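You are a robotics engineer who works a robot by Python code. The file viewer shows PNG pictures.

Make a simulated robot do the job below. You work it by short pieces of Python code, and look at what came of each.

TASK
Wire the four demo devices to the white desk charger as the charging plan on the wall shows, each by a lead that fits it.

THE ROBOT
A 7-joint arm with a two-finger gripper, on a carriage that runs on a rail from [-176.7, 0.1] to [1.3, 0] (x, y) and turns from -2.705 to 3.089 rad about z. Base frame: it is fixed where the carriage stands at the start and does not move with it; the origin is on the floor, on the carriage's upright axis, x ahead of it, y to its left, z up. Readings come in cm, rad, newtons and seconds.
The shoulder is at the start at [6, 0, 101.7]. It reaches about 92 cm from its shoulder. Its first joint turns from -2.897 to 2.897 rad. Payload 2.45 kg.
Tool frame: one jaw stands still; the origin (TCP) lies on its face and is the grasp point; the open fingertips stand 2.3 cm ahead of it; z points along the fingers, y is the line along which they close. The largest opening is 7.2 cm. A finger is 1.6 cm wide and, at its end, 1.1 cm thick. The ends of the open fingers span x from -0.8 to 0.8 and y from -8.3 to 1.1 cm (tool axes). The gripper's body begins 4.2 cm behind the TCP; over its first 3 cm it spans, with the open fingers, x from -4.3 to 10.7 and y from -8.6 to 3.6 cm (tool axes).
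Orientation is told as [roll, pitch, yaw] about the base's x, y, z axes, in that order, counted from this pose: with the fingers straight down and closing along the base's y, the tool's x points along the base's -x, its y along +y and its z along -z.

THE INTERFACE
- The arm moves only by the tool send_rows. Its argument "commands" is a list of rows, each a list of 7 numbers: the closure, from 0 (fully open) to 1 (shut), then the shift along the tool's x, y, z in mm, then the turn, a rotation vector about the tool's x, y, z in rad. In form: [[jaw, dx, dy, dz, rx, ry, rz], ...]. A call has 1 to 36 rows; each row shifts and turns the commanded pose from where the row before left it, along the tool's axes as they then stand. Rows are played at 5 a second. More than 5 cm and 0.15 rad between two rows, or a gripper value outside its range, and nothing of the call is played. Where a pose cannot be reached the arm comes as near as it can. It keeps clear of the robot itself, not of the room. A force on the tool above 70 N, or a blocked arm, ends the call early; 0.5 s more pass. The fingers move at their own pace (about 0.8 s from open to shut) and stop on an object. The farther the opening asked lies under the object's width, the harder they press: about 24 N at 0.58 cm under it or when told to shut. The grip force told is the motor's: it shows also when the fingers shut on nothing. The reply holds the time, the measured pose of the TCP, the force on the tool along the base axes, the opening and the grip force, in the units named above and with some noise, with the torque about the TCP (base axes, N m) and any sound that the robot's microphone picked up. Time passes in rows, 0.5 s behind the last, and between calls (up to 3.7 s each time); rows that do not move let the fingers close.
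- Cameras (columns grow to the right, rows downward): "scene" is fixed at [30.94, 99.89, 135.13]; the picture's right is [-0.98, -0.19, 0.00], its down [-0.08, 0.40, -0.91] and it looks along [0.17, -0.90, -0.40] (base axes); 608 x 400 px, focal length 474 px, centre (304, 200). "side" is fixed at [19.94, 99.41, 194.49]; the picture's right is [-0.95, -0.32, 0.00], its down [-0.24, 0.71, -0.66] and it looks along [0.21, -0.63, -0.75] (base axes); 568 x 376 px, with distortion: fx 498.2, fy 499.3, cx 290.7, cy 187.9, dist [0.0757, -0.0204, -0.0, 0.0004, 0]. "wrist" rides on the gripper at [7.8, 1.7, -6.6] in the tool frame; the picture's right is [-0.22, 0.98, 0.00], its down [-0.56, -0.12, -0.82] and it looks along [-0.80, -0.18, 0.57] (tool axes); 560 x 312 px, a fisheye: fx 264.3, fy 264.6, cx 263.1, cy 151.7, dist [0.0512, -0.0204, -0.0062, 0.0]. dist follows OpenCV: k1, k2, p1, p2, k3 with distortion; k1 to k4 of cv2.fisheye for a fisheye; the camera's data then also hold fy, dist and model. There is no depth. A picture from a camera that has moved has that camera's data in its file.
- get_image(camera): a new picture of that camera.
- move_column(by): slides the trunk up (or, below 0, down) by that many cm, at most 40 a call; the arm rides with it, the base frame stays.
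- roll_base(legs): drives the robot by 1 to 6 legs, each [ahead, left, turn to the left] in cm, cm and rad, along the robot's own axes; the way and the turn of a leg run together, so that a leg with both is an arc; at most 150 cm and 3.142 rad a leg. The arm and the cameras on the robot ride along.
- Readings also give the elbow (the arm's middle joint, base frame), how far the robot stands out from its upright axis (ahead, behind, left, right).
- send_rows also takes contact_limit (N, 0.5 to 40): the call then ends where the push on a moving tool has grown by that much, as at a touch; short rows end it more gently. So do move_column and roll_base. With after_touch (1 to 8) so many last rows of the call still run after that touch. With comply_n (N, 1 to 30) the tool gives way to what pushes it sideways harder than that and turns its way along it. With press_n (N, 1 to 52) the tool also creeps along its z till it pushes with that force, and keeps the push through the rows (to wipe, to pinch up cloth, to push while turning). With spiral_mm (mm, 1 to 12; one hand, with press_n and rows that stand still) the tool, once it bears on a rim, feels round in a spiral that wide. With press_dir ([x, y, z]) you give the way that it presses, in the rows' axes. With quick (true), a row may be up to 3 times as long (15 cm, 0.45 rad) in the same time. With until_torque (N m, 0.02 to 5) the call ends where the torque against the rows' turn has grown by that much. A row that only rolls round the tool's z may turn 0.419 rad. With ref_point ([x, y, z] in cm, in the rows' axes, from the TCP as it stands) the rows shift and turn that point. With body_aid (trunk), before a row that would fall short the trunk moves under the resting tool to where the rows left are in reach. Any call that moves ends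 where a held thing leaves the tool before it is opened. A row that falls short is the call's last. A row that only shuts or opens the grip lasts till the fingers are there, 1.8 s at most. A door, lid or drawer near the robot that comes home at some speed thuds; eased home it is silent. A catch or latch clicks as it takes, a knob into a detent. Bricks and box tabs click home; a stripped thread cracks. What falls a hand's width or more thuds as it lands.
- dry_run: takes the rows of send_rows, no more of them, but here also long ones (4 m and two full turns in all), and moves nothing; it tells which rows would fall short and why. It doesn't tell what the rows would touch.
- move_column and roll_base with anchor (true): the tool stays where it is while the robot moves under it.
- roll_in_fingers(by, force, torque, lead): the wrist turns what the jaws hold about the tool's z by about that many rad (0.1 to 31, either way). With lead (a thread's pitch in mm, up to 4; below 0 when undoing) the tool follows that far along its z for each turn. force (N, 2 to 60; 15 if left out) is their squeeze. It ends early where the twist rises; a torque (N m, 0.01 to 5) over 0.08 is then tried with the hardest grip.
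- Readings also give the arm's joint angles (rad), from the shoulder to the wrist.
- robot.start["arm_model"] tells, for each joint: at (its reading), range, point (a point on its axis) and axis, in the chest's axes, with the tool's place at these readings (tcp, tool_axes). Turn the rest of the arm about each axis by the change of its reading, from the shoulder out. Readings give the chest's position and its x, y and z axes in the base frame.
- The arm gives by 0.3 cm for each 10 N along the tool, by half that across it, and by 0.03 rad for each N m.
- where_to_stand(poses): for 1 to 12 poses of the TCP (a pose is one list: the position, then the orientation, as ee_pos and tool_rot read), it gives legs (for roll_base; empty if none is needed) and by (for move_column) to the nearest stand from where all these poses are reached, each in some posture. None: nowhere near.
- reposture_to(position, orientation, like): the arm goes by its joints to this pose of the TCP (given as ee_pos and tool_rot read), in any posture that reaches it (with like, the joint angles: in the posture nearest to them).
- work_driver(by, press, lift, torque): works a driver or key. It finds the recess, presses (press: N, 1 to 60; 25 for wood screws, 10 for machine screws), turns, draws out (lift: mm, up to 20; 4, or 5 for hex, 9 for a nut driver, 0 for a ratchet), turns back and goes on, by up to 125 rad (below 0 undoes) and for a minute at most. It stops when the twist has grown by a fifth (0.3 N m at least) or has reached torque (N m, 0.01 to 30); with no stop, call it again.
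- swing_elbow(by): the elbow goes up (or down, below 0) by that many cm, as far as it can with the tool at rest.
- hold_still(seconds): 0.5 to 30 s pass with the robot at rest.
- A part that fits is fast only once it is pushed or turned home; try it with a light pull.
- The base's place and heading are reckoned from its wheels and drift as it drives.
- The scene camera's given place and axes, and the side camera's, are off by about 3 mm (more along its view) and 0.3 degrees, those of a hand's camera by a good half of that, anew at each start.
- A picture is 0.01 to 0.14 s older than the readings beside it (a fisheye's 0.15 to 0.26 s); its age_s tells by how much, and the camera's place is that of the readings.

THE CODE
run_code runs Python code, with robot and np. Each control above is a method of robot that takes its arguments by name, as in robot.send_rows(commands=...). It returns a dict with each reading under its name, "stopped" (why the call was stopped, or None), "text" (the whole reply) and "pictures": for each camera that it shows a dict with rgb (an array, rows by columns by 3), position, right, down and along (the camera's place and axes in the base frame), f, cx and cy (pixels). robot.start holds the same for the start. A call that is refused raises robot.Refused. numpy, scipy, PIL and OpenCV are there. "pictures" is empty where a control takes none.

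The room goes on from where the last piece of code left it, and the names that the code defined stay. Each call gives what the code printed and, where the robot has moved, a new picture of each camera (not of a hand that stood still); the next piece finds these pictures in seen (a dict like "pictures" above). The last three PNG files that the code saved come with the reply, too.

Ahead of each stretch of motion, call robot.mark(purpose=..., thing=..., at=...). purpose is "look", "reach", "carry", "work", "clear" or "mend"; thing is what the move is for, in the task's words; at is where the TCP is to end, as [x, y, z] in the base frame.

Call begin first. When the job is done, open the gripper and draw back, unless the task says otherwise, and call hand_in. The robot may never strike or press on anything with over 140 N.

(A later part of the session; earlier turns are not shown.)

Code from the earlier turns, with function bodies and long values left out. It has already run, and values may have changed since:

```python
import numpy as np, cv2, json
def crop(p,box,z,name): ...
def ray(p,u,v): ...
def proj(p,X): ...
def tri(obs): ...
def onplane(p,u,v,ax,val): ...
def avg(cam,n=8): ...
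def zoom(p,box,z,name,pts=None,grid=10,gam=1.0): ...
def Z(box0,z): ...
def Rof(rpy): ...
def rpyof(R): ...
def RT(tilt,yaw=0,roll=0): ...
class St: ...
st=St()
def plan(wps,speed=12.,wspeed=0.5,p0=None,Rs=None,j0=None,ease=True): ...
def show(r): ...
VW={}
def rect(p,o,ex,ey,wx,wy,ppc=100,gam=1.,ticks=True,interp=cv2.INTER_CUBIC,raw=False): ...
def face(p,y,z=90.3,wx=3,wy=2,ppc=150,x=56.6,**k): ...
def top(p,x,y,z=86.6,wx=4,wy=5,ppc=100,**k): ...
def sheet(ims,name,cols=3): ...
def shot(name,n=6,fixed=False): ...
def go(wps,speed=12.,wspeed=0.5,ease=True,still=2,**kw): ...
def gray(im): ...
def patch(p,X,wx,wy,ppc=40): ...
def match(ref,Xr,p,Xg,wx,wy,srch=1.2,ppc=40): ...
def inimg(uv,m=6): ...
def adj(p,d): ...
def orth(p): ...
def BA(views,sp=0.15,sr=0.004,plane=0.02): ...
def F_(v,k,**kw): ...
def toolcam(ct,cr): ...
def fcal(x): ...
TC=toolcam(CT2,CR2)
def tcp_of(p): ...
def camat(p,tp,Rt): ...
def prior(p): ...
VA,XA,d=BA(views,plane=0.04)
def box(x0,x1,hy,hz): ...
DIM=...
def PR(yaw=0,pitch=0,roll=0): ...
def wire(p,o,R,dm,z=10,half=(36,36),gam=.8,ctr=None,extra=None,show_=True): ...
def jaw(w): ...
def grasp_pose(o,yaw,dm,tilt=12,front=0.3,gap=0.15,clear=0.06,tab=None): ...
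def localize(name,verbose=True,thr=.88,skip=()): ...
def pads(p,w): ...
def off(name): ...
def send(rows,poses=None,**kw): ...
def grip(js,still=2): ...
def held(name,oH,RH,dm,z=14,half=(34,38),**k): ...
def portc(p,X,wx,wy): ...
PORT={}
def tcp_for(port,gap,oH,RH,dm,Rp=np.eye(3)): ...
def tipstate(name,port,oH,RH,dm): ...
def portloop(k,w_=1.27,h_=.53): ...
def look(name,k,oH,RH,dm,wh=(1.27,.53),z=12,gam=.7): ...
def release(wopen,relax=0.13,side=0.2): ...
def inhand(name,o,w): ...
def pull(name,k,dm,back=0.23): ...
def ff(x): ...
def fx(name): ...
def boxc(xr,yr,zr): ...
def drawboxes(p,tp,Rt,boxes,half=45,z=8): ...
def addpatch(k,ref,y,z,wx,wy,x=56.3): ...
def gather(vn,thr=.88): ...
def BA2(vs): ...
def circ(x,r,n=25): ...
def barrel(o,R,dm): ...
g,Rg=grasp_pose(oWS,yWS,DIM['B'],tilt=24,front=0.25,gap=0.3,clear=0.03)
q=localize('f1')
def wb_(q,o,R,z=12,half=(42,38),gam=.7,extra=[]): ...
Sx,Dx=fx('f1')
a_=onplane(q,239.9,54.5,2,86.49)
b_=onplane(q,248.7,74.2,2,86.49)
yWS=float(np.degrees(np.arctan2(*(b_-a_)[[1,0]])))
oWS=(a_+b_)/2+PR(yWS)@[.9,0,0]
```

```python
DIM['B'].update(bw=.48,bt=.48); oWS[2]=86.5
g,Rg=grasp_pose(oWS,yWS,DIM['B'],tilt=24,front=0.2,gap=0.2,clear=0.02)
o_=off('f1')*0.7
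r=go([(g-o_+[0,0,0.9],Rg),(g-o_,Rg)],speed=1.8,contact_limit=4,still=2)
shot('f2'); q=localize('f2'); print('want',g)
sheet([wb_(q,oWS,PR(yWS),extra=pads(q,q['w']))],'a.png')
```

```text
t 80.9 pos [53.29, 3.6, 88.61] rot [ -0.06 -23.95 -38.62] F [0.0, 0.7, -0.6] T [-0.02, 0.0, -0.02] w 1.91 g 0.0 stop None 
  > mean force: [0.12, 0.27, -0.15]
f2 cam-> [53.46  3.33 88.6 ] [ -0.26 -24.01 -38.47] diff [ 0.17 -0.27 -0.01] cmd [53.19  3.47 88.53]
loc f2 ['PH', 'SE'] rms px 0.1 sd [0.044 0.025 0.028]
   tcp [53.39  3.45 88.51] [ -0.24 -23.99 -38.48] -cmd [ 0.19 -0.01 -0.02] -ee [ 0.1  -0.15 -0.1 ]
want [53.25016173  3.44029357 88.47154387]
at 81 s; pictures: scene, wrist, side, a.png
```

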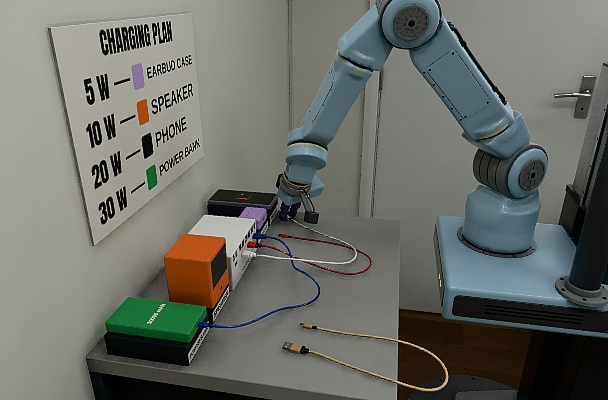

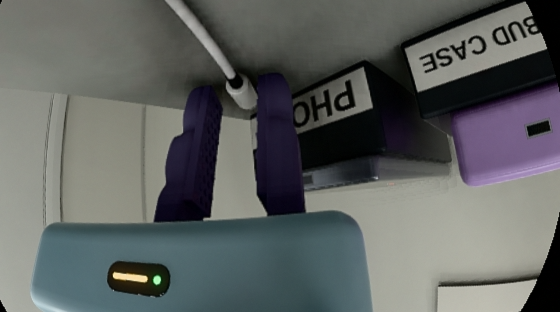

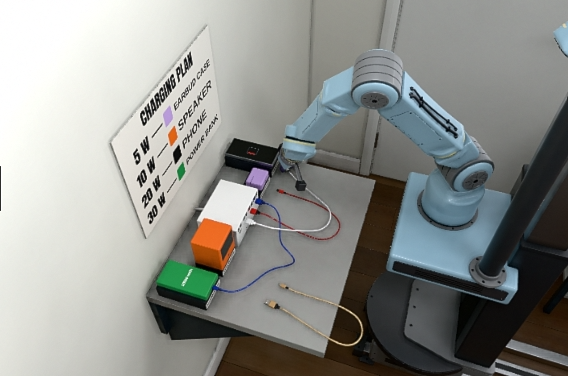

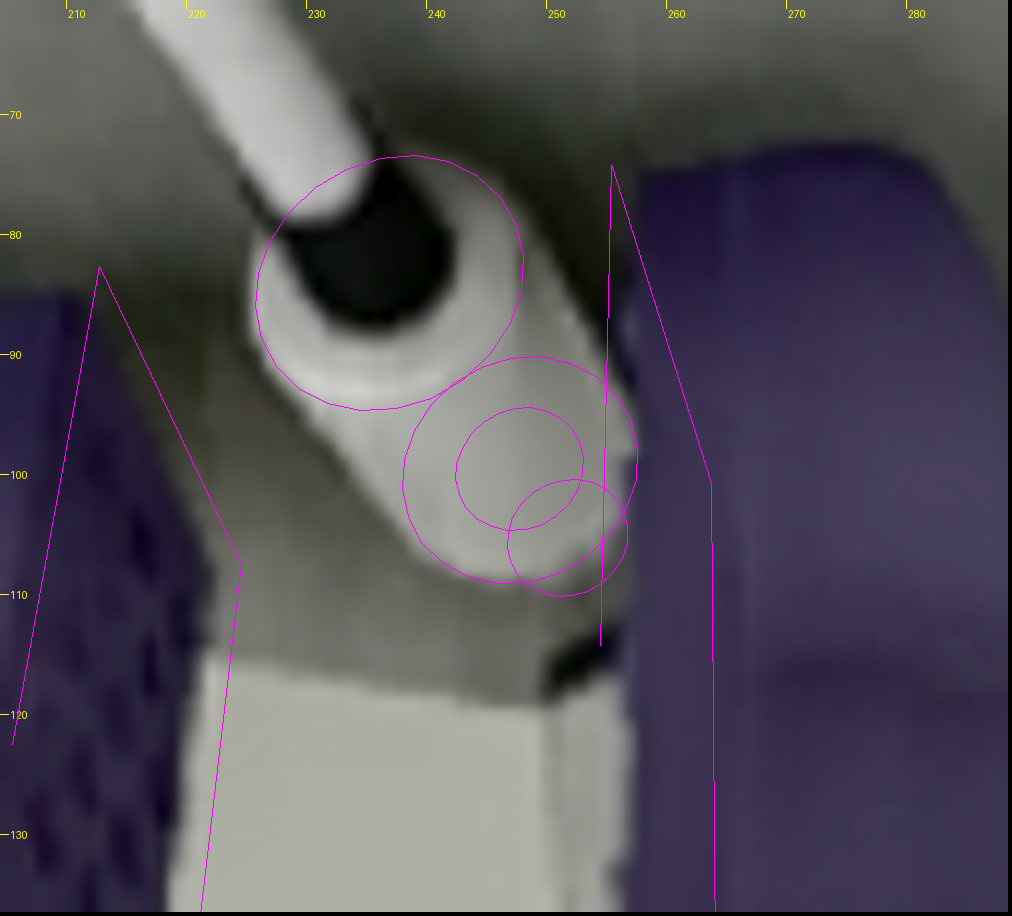

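```python
r=grip([jaw(1.1),1.0],still=1)
shot('f3'); q=localize('f3')
oH,RH=inhand('f3',oWS,r['gripper_width']); print(oH)
def heldB(name,oH,RH,**k):
    p=dict(TC); p['rgb']=VW[name]['rgb']; return wb_(p,oH,RH,**k)
sheet([heldB('f3',oH,RH,z=16,half=(24,32))],'a.png')
```

```text
t 82.1 pos [53.29, 3.6, 88.61] rot [ -0.06 -23.95 -38.62] F [0.6, 0.7, 0.3] T [0.02, 0.01, 0.01] w 0.86 g 23.9 stop None 
  > mean force: [-0.12, -0.15, 0.12]
f3 cam-> [53.46  3.33 88.6 ] [ -0.26 -24.01 -38.47] diff [ 0.17 -0.27 -0.01] cmd [53.19  3.47 88.53]
loc f3 ['PH', 'SE'] rms px 0.1 sd [0.044 0.025 0.028]
   tcp [53.39  3.45 88.52] [ -0.24 -23.99 -38.48] -cmd [ 0.2  -0.01 -0.  ] -ee [ 0.1  -0.15 -0.09]
[-0.78742508 -0.43        2.56893963]
at 82 s; pictures: scene, wrist, side, a.png
```

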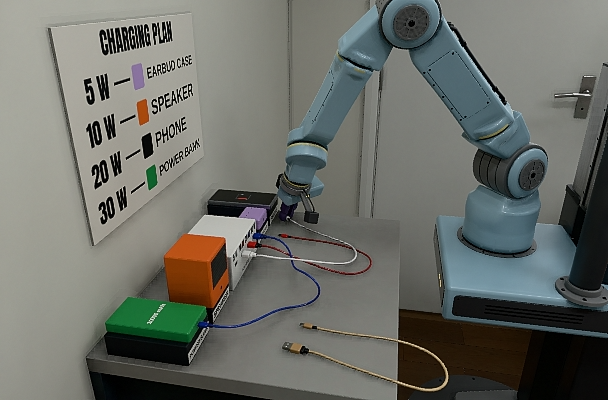

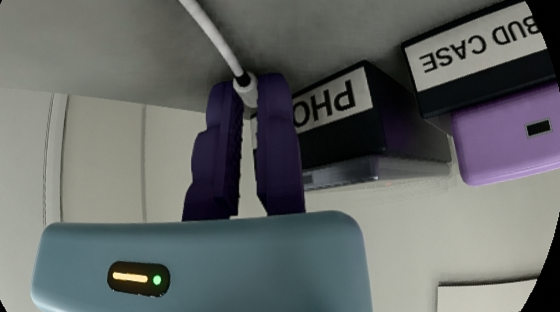

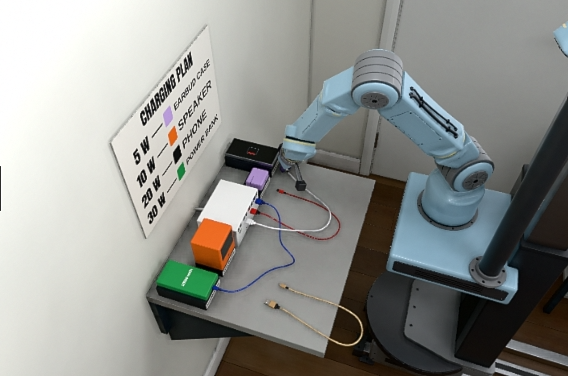

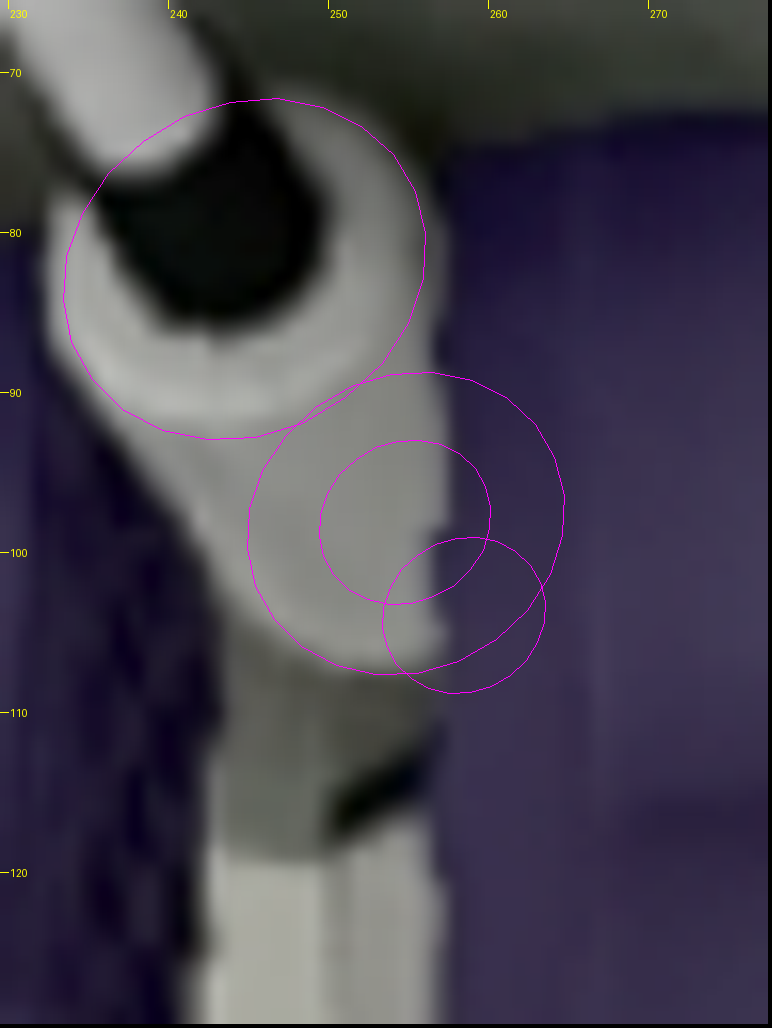

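```python
oH[1]=-0.45
t_,R_=tcp_for(PORT['spk']+[0,0.02,-0.01],0.45,oH,RH,DIM['B']); print(t_,np.degrees(rpyof(R_)))
robot.mark(purpose='carry',thing='barrel plug of the white lead to the speaker',at=list(t_))
wps=[(st.p+[-0.6,0.8,3.2],RT(24,-36)),(np.array([51.2,14,95.3]),RT(24,-22)),(np.array([51.0,29,95.8]),RT(24,-4)),(t_+[-1.3,-1.2,1.2],R_),(t_+[-0.6,0,0.05],R_),(t_,R_)]
rows,poses=plan(wps,10); print(len(rows),robot.dry_run(commands=rows)['text'])
r=go(wps,speed=10)
shot('f4',fixed=True); q=localize('f4')
def lookB(name):
    q=VA[name]; tp,Rt=tcp_of(q); o=tp+Rt@oH; R=Rt@RH
    sheet([wb_(q,o,R,z=14,half=(24,32),extra=[PORT['spk']+circ(0,.305)]),wire(q,o,R,DIM['B'],z=14,half=(24,32),show_=False,gam=.6)],'a.png')
    return tipstate(name,PORT['spk'],oH,RH,DIM['B'])
e=lookB('f4')
```

```text
[53.19058543 38.90874043 92.48635047] [-2.43560950e-01 -2.39938613e+01  2.43759699e-14]
27 every row is in reach
t 88.0 pos [53.12, 38.83, 92.38] rot [ -0.06 -24.12   0.  ] F [0.0, 0.1, 0.6] T [0.01, -0.03, 0.02] w 0.86 g 23.5 stop None 
  > mean force: [-0.19, -0.11, 0.13]
f4 cam-> [53.33 38.78 92.39] [ -0.23 -24.13   0.08] diff [ 0.21 -0.05  0.01] cmd [53.19 38.91 92.49]
loc f4 ['p5', '30', '30W', '20', '10', '5', 'Co', 'ap', 'SP', 'PO', 'NK', 'WE', 'pbL', 'lbR'] rms px 0.19 sd [0.019 0.028 0.029]
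   tcp [53.25 38.84 92.33] [ -0.21 -24.08   0.13] -cmd [ 0.06 -0.07 -0.16] -ee [ 0.13  0.01 -0.05]
tip - port [-0.39  -0.045 -0.163] plug rpy [ 0.03 -0.09  0.14]
at 88 s; pictures: scene, wrist, side, a.png
```

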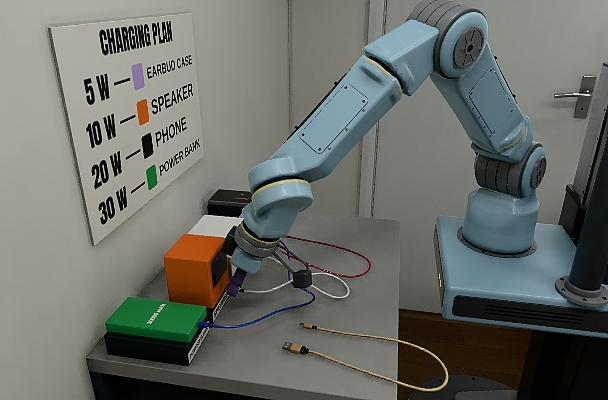

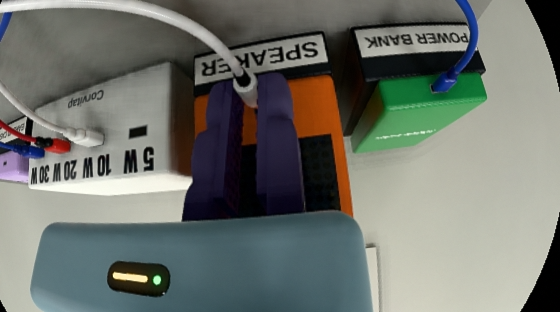

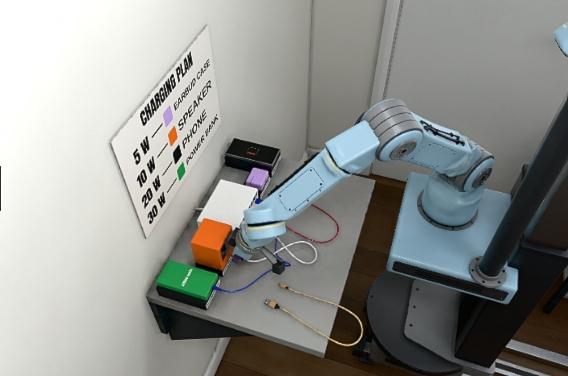

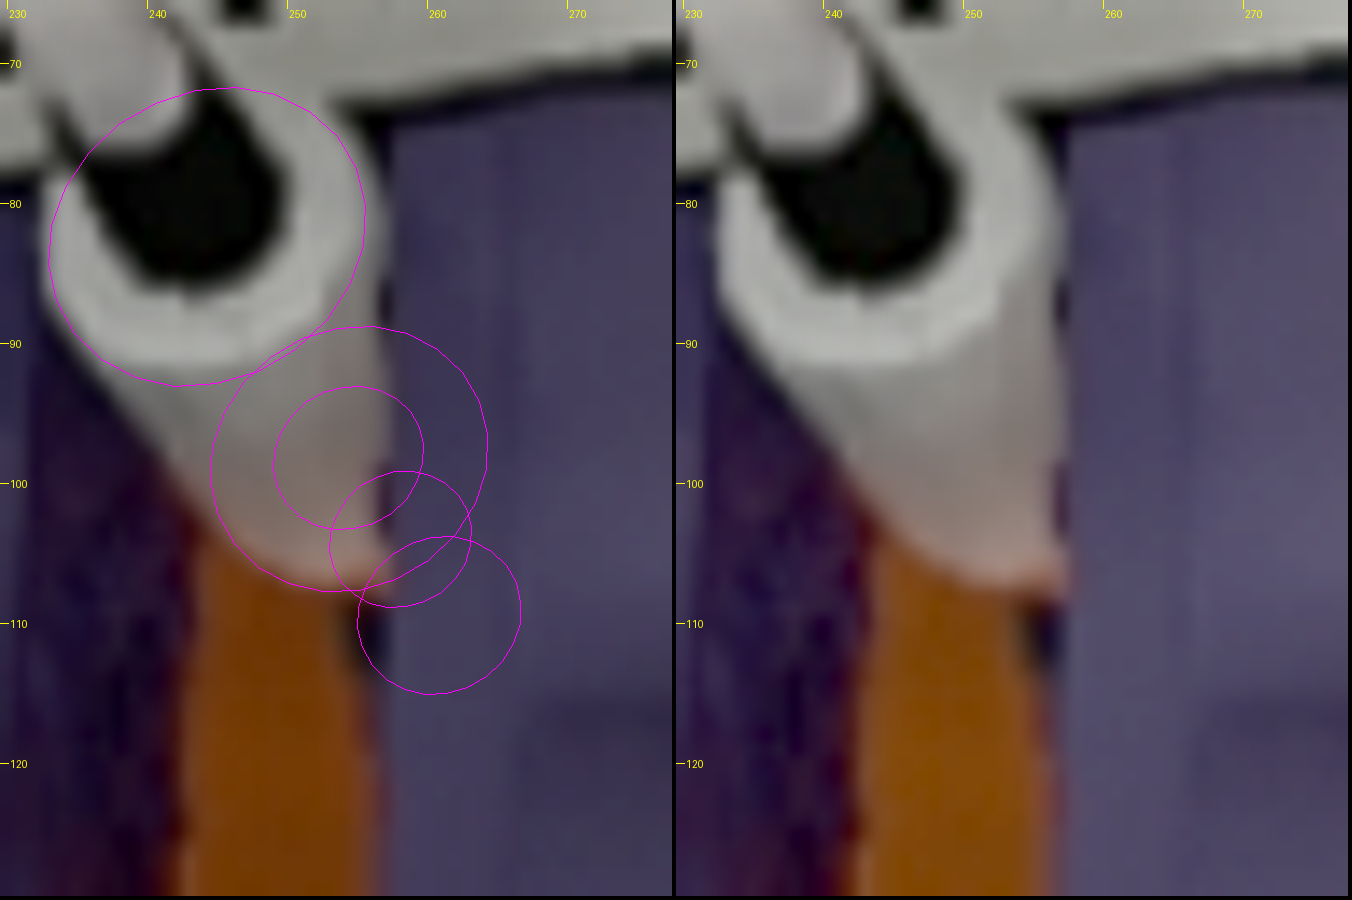

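```python
robot.mark(purpose='work',thing='press the white barrel plug into the speaker',at=list(st.p+[1.2,0,0.1]))
r=go([(st.p+[0.22,0.03,0.14],None)],speed=0.6,ease=False,contact_limit=4)
shot('f5',fixed=True); q=localize('f5'); e=lookB('f5')
Sx,Dx=fx('f5'); tp,Rt=tcp_of(q)
sheet([zoom(p,(int(c[0]-35),int(c[1]-45),int(c[0]+45),int(c[1]+35)),8,None,gam=.7) for p in(Sx,Dx) for c in [proj(p,tp)]],'b.png')
```

```text
t 89.2 pos [53.42, 38.92, 92.71] rot [ -0.06 -24.12   0.  ] F [0.0, -0.2, -0.4] T [0.0, -0.01, 0.01] w 0.86 g 23.9 stop None 
  > mean force: [0.01, -0.03, 0.22]
f5 cam-> [53.64 38.83 92.69] [ -0.16 -24.13   0.17] diff [ 0.22 -0.09 -0.02] cmd [53.41 38.94 92.63]
loc f5 ['p5', '30', '30W', '20', '10', '5', 'Co', 'ap', 'SP', 'AK', 'NK', 'WE', 'pbL', 'lbR'] rms px 0.15 sd [0.019 0.024 0.027]
   tcp [53.52 38.9  92.6 ] [ -0.16 -24.09   0.16] -cmd [ 0.11 -0.04 -0.03] -ee [ 0.1  -0.02 -0.11]
tip - port [-0.113  0.018  0.108] plug rpy [ 0.07 -0.09  0.2 ]
at 89 s; pictures: scene, wrist, side, a.png, b.png
```

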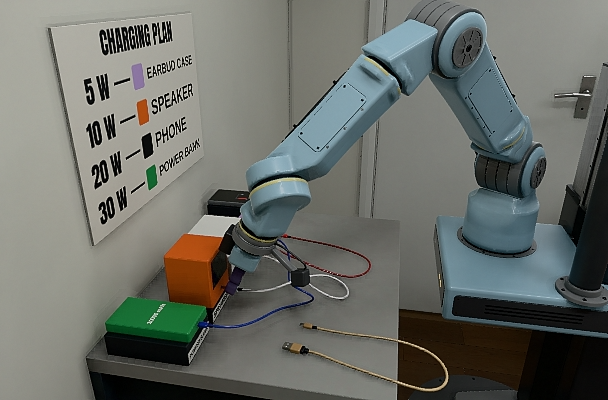

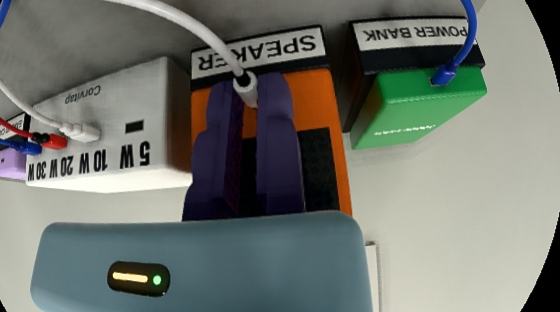

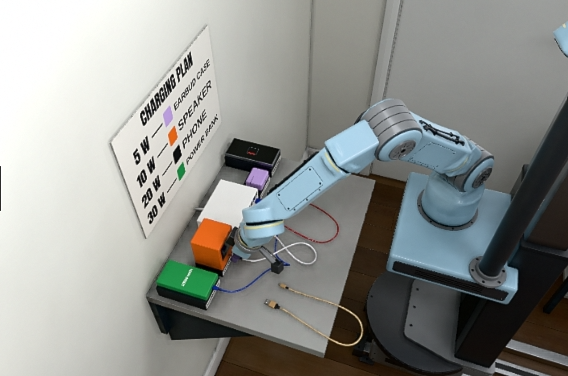

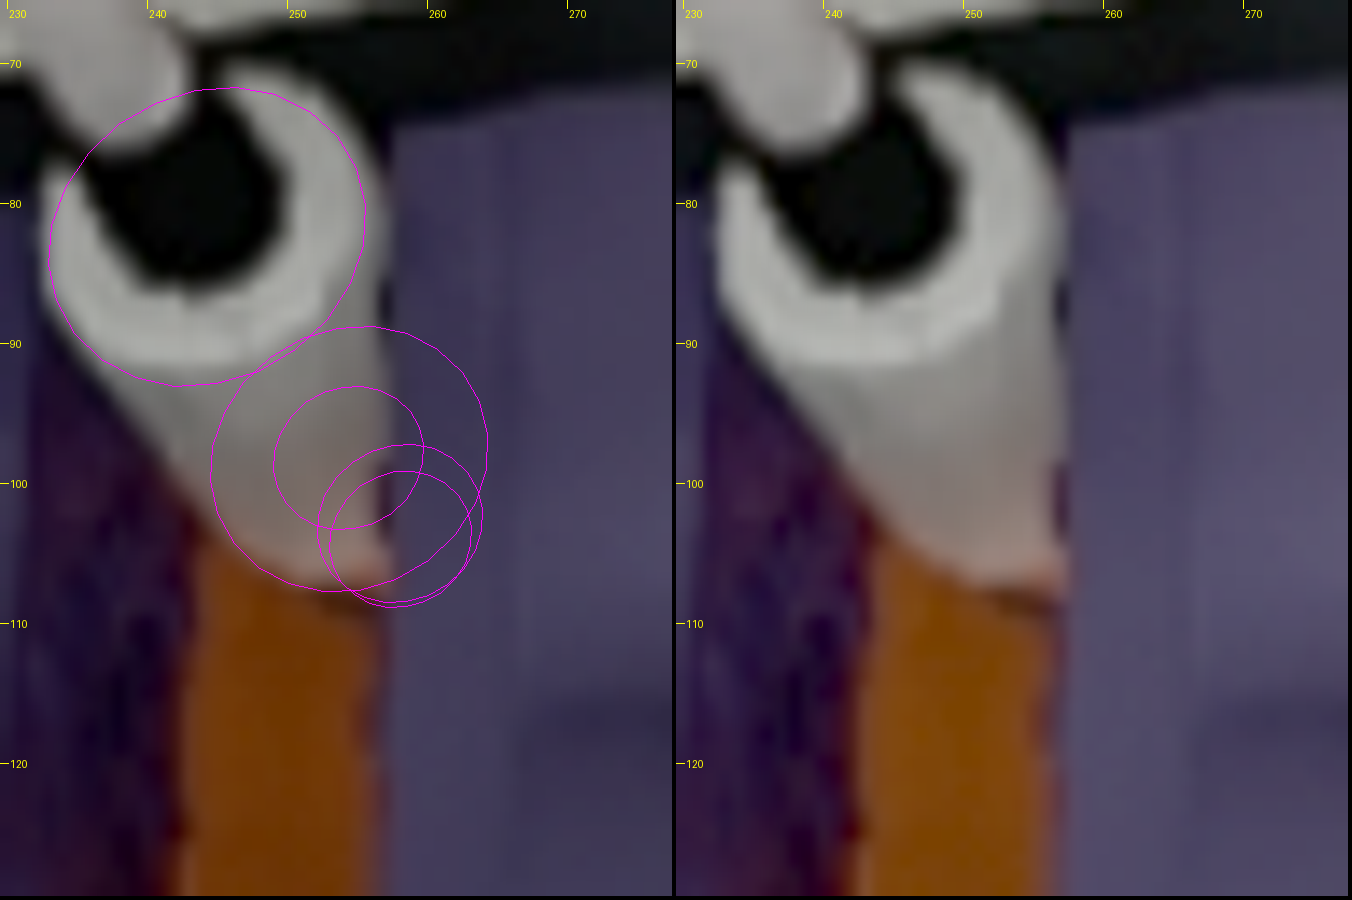

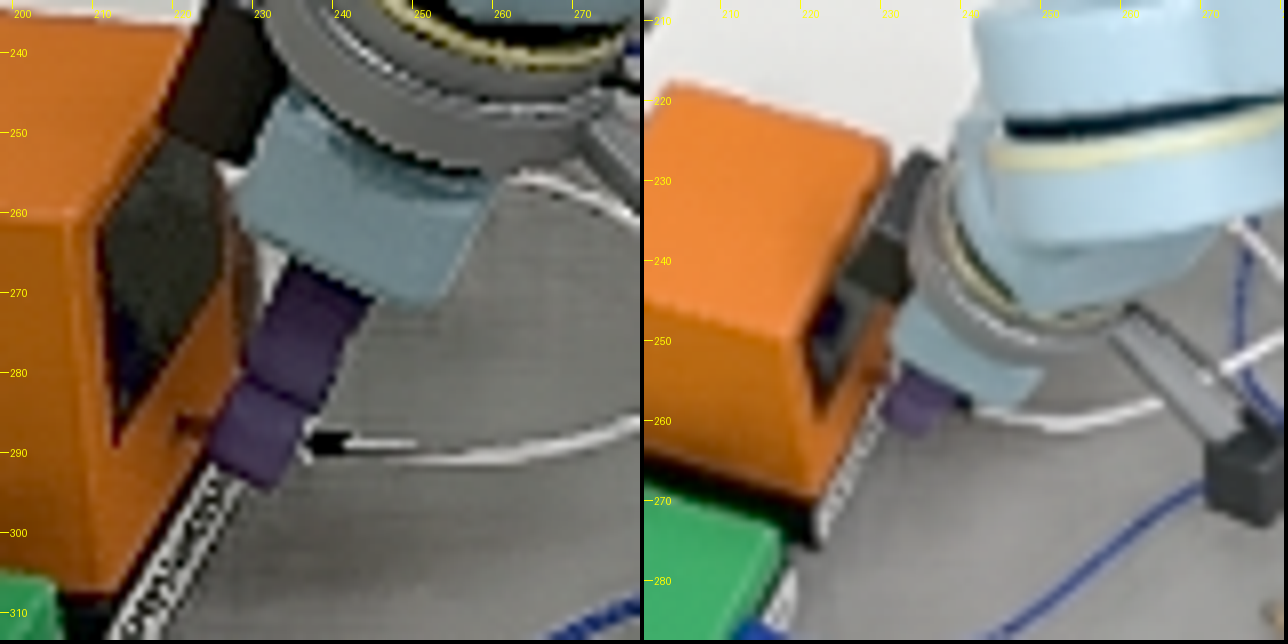

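```python
r=go([(st.p+[0.15,0.0,-0.04],None),(st.p+[1.3,0.0,-0.05],None)],speed=0.7,ease=False,contact_limit=14)
shot('f6',n=4,fixed=True); q=localize('f6'); e=lookB('f6')
```

```text
t 91.8 pos [54.35, 38.95, 92.69] rot [  0.   -23.72  -0.11] F [-7.5, -0.7, -0.7] T [0.01, 0.21, -0.01] w 0.86 g 23.6 stop None 
  > mean force: [-8.16, 0.11, -1.21]
f6 cam-> [54.49 38.9  92.61] [ -0.17 -23.73   0.  ] diff [ 0.14 -0.05 -0.08] cmd [54.71 38.94 92.58]
loc f6 ['p5', '30', '30W', '20', '10', '5', 'Co', 'ap', 'SP', 'AK', 'PO', 'NK', 'WE', 'pbL', 'lbR'] rms px 0.16 sd [0.019 0.023 0.028]
   tcp [54.46 38.89 92.52] [ -0.18 -23.65   0.04] -cmd [-0.25 -0.05 -0.05] -ee [ 0.11 -0.06 -0.17]
tip - port [0.807 0.007 0.011] plug rpy [0.06 0.34 0.07]
at 92 s; pictures: scene, wrist, side, a.png
```

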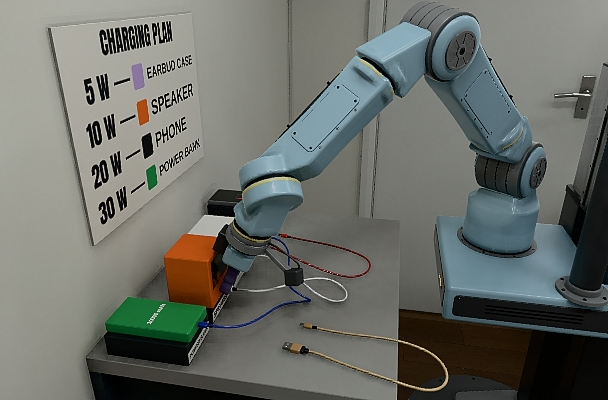

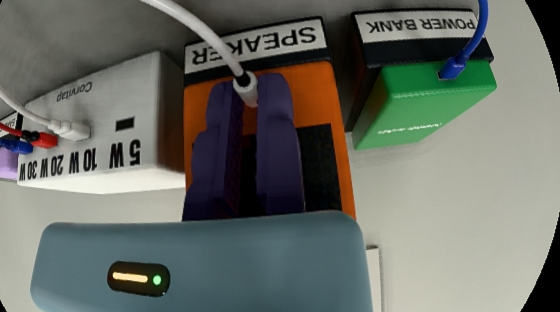

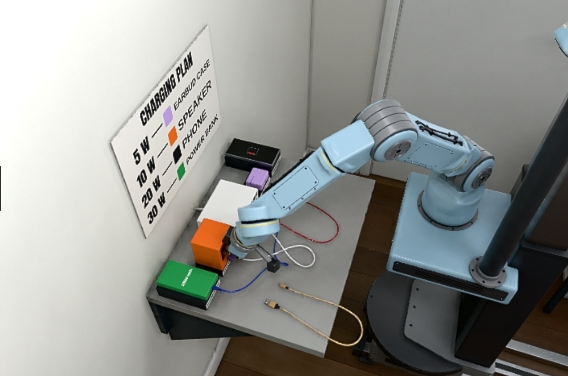

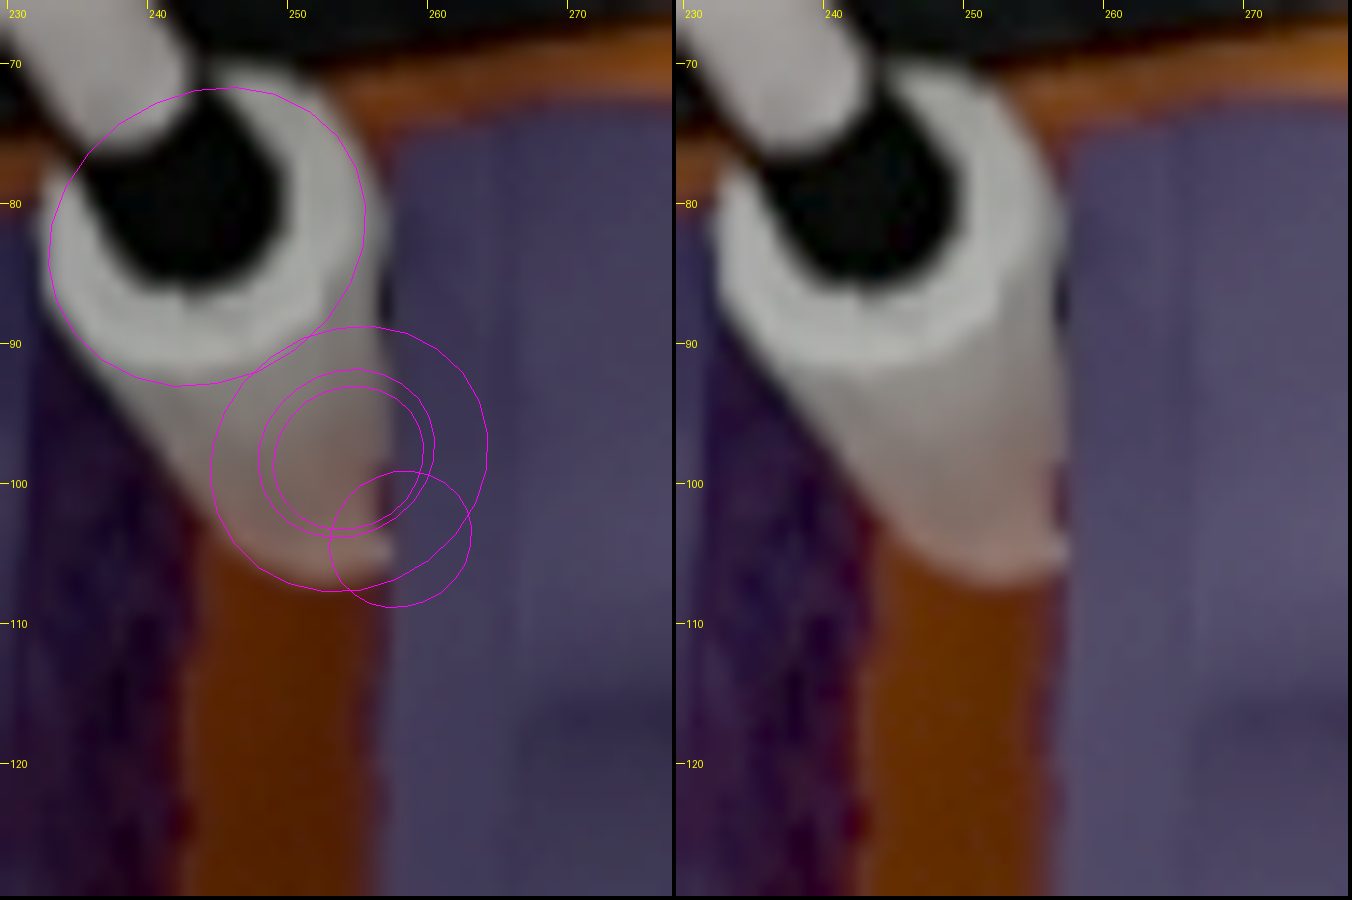

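```python
r=go([(st.p+[0.27,0.0,-0.02],None)],speed=0.5,ease=False,contact_limit=12)
shot('f7',n=4,fixed=True); q=localize('f7'); e=lookB('f7')
```

```text
t 93.0 pos [54.58, 38.92, 92.58] rot [ -0.11 -23.43  -0.06] F [-12.8, -3.6, -0.2] T [0.0, 0.23, -0.06] w 0.86 g 24.0 stop None 
  > mean force: [-13.17, -2.29, 0.4]
  > heard: snap
f7 cam-> [54.57 38.8  92.48] [-2.000e-01 -2.349e+01  1.000e-02] diff [-0.01 -0.12 -0.1 ] cmd [54.98 38.94 92.56]
loc f7 ['p5', '30', '30W', '20', '10', '5', 'Co', 'ap', 'SP', 'AK', 'PO', 'NK', 'WE', 'pbL', 'lbR'] rms px 0.15 sd [0.018 0.023 0.024]
   tcp [54.58 38.89 92.53] [ -0.24 -23.45   0.11] -cmd [-0.4  -0.05 -0.02] -ee [ 0.   -0.03 -0.05]
tip - port [0.922 0.005 0.011] plug rpy [0.   0.55 0.11]
at 93 s; pictures: scene, wrist, side, a.png
```

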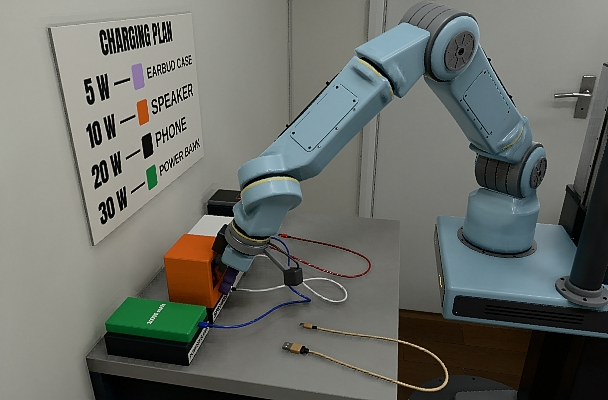

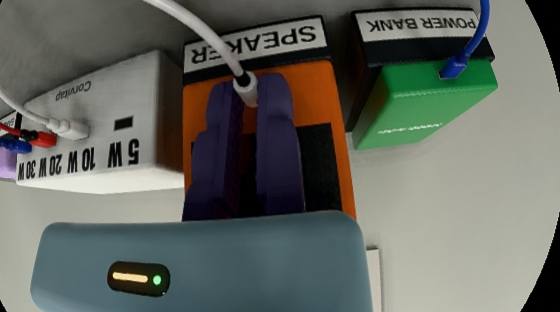

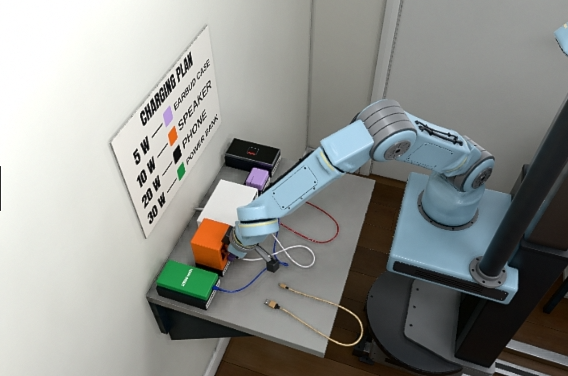

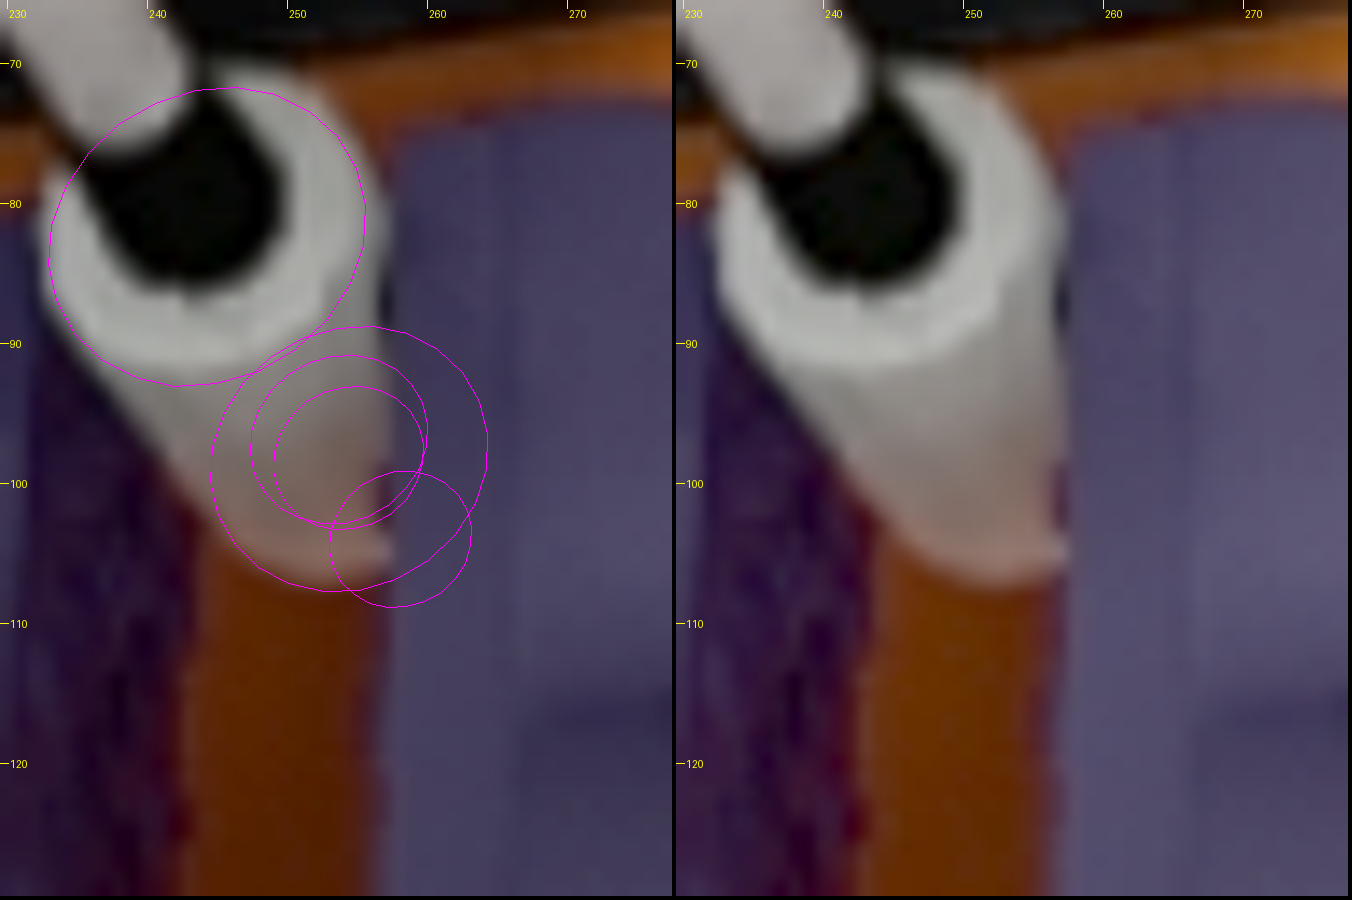

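```python
robot.mark(purpose='work',thing='light pull on the white barrel plug',at=list(tcp_of(q)[0]-[0.1,0,0]))
pull('f7','spk',DIM['B'],back=0.24)
Sx,Dx=fx('f7p')
sheet([top(p,44,24,z=86.3,wx=48,wy=28,ppc=28) for p in(Dx,)],'a.png')
oRS=np.array([52.63,11.35,86.25]); yRS=-6
sheet([wire(VA[v],oRS,PR(yRS),DIM['C'],z=10,half=(20,24)) for v in['e1','e2','e3','e4p']]+[wire(Sx,oRS,PR(yRS),DIM['C'],z=10,half=(20,24))],'b.png',3)
```

```text
t 94.1 pos [54.56, 38.91, 92.56] rot [  0.   -24.01  -0.06] F [1.9, 1.1, -2.8] T [0.03, 0.01, 0.03] w 0.86 g 23.8 stop None 
  > mean force: [1.72, 0.89, -3.16]
f7p cam-> [54.52 38.83 92.53] [ -0.16 -23.95   0.22] diff [-0.04 -0.08 -0.03] cmd [54.34 38.94 92.59]
tip - port [0.922 0.001 0.017] plug rpy [0.15 0.05 0.26]
at 94 s; pictures: scene, wrist, side, a.png, b.png
```

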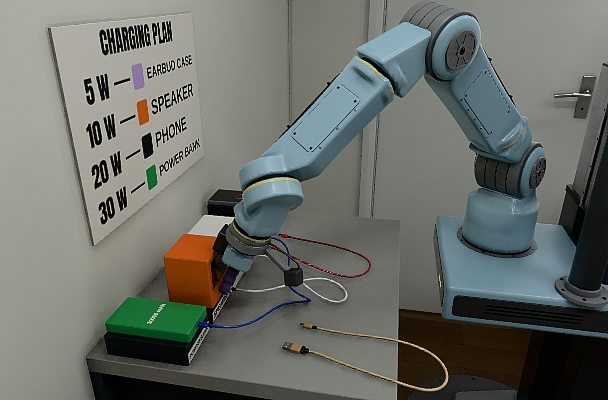

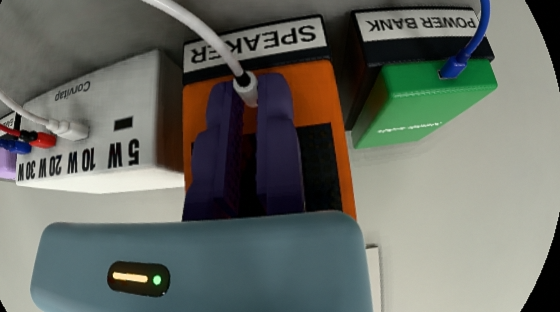

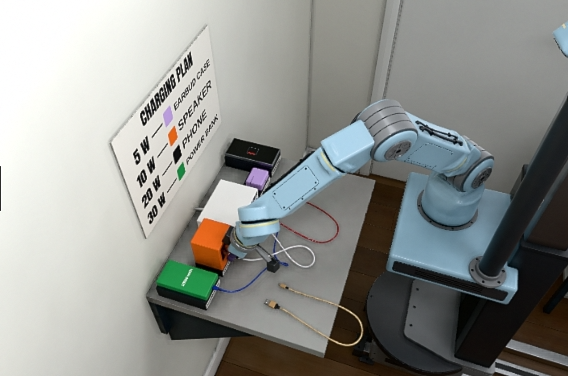

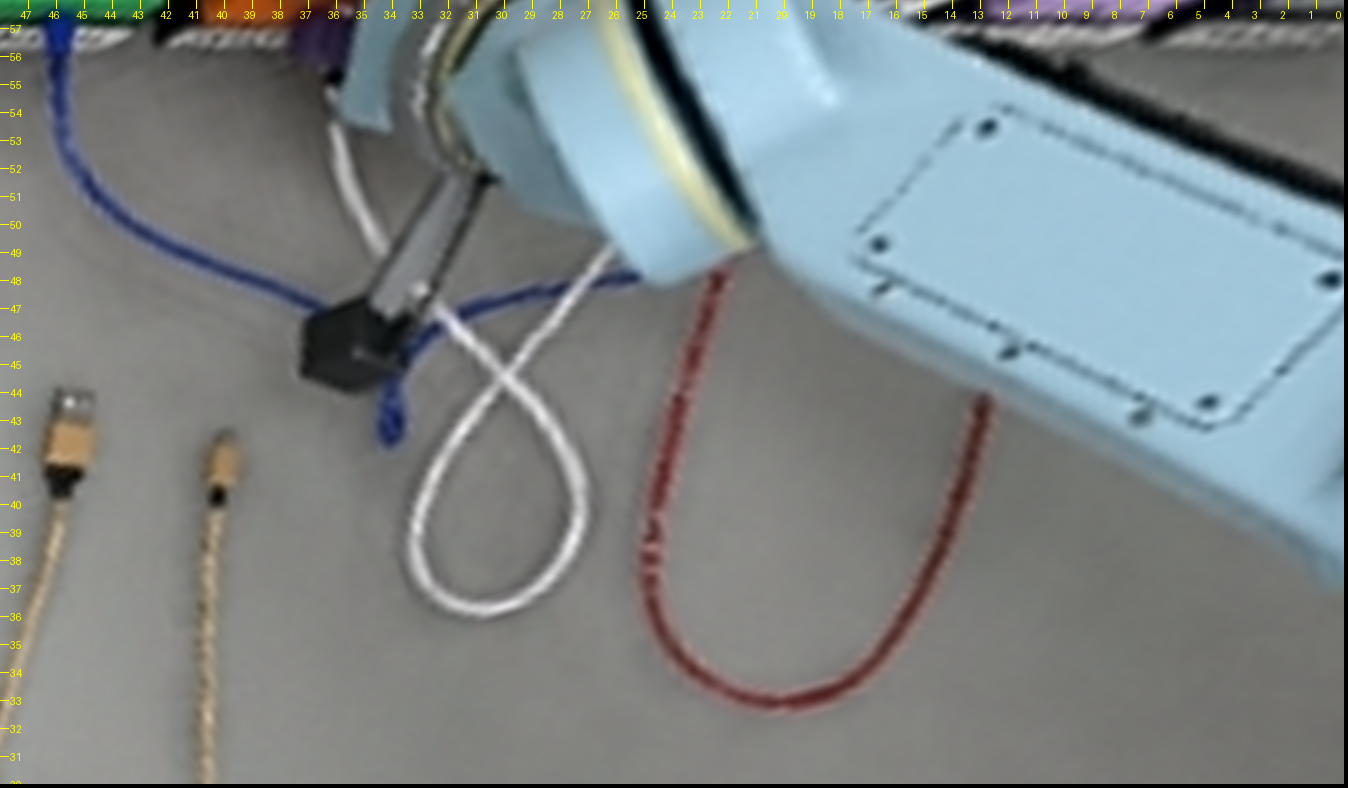

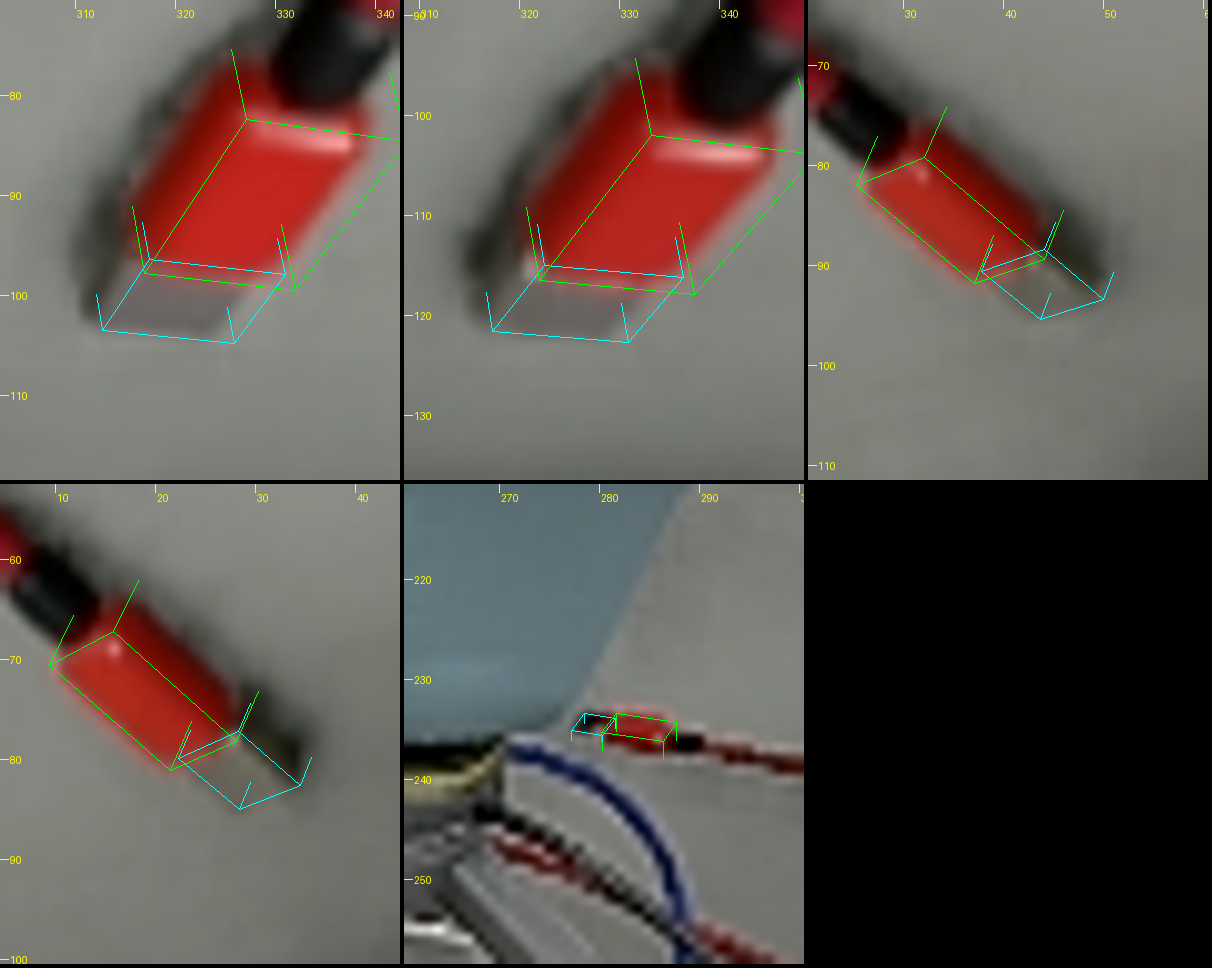

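```python
robot.mark(purpose='clear',thing='barrel plug of the white lead',at=list(st.p+[-1.2,0.2,1.9]))
r=release(1.6,relax=0.06)
oRS=np.array([52.63,11.3,86.25]); yRS=-7
g,Rg=grasp_pose(oRS,yRS,DIM['C'],tilt=12,front=0.2,gap=0.25,clear=0.01); print(g)
robot.mark(purpose='reach',thing='small plug of the red lead',at=list(g))
r=go([(st.p+[-1.2,0.0,1.9],None),(np.array([51.8,33,95.5]),RT(22,0)),(np.array([51.0,19,95.2]),RT(15,-4)),(g+[-0.2,0.9,3.4],Rg),(g+[-0.1,0,1.2],Rg,jaw(1.9))],speed=11)
shot('g1',fixed=True); q=localize('g1')
sheet([wire(q,oRS,PR(yRS),DIM['C'],z=14,half=(36,34),extra=pads(q,q['w']))],'a.png')
Sx,Dx=fx('g1'); zoom(Sx,(190,225,380,360),7,'b.png')
```

```text
t 95.2 pos [54.43, 39.1, 92.63] rot [  0.   -24.01  -0.06] F [0.2, 0.8, -0.4] T [0.03, 0.0, 0.0] w 1.56 g 0.0 stop None 
[51.26670021 12.18272414 88.45106883]
t 99.6 pos [51.14, 12.07, 89.75] rot [  0.11 -12.09  -6.88] F [0.6, -0.1, -0.4] T [0.02, 0.0, -0.01] w 1.88 g 0.1 stop None 
  > mean force: [-0.22, -0.1, -0.41]
g1 cam-> [51.39 12.12 89.71] [  0.02 -12.1   -6.79] diff [ 0.25  0.05 -0.04] cmd [51.17 12.18 89.65]
loc g1 ['ON', 'EA', '30', '30W', '20'] rms px 0.03 sd [0.025 0.032 0.028]
   tcp [51.25 12.24 89.71] [  0.07 -12.1   -6.78] -cmd [0.09 0.06 0.06] -ee [ 0.11  0.17 -0.04]
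at 100 s; pictures: scene, wrist, side, a.png, b.png
```

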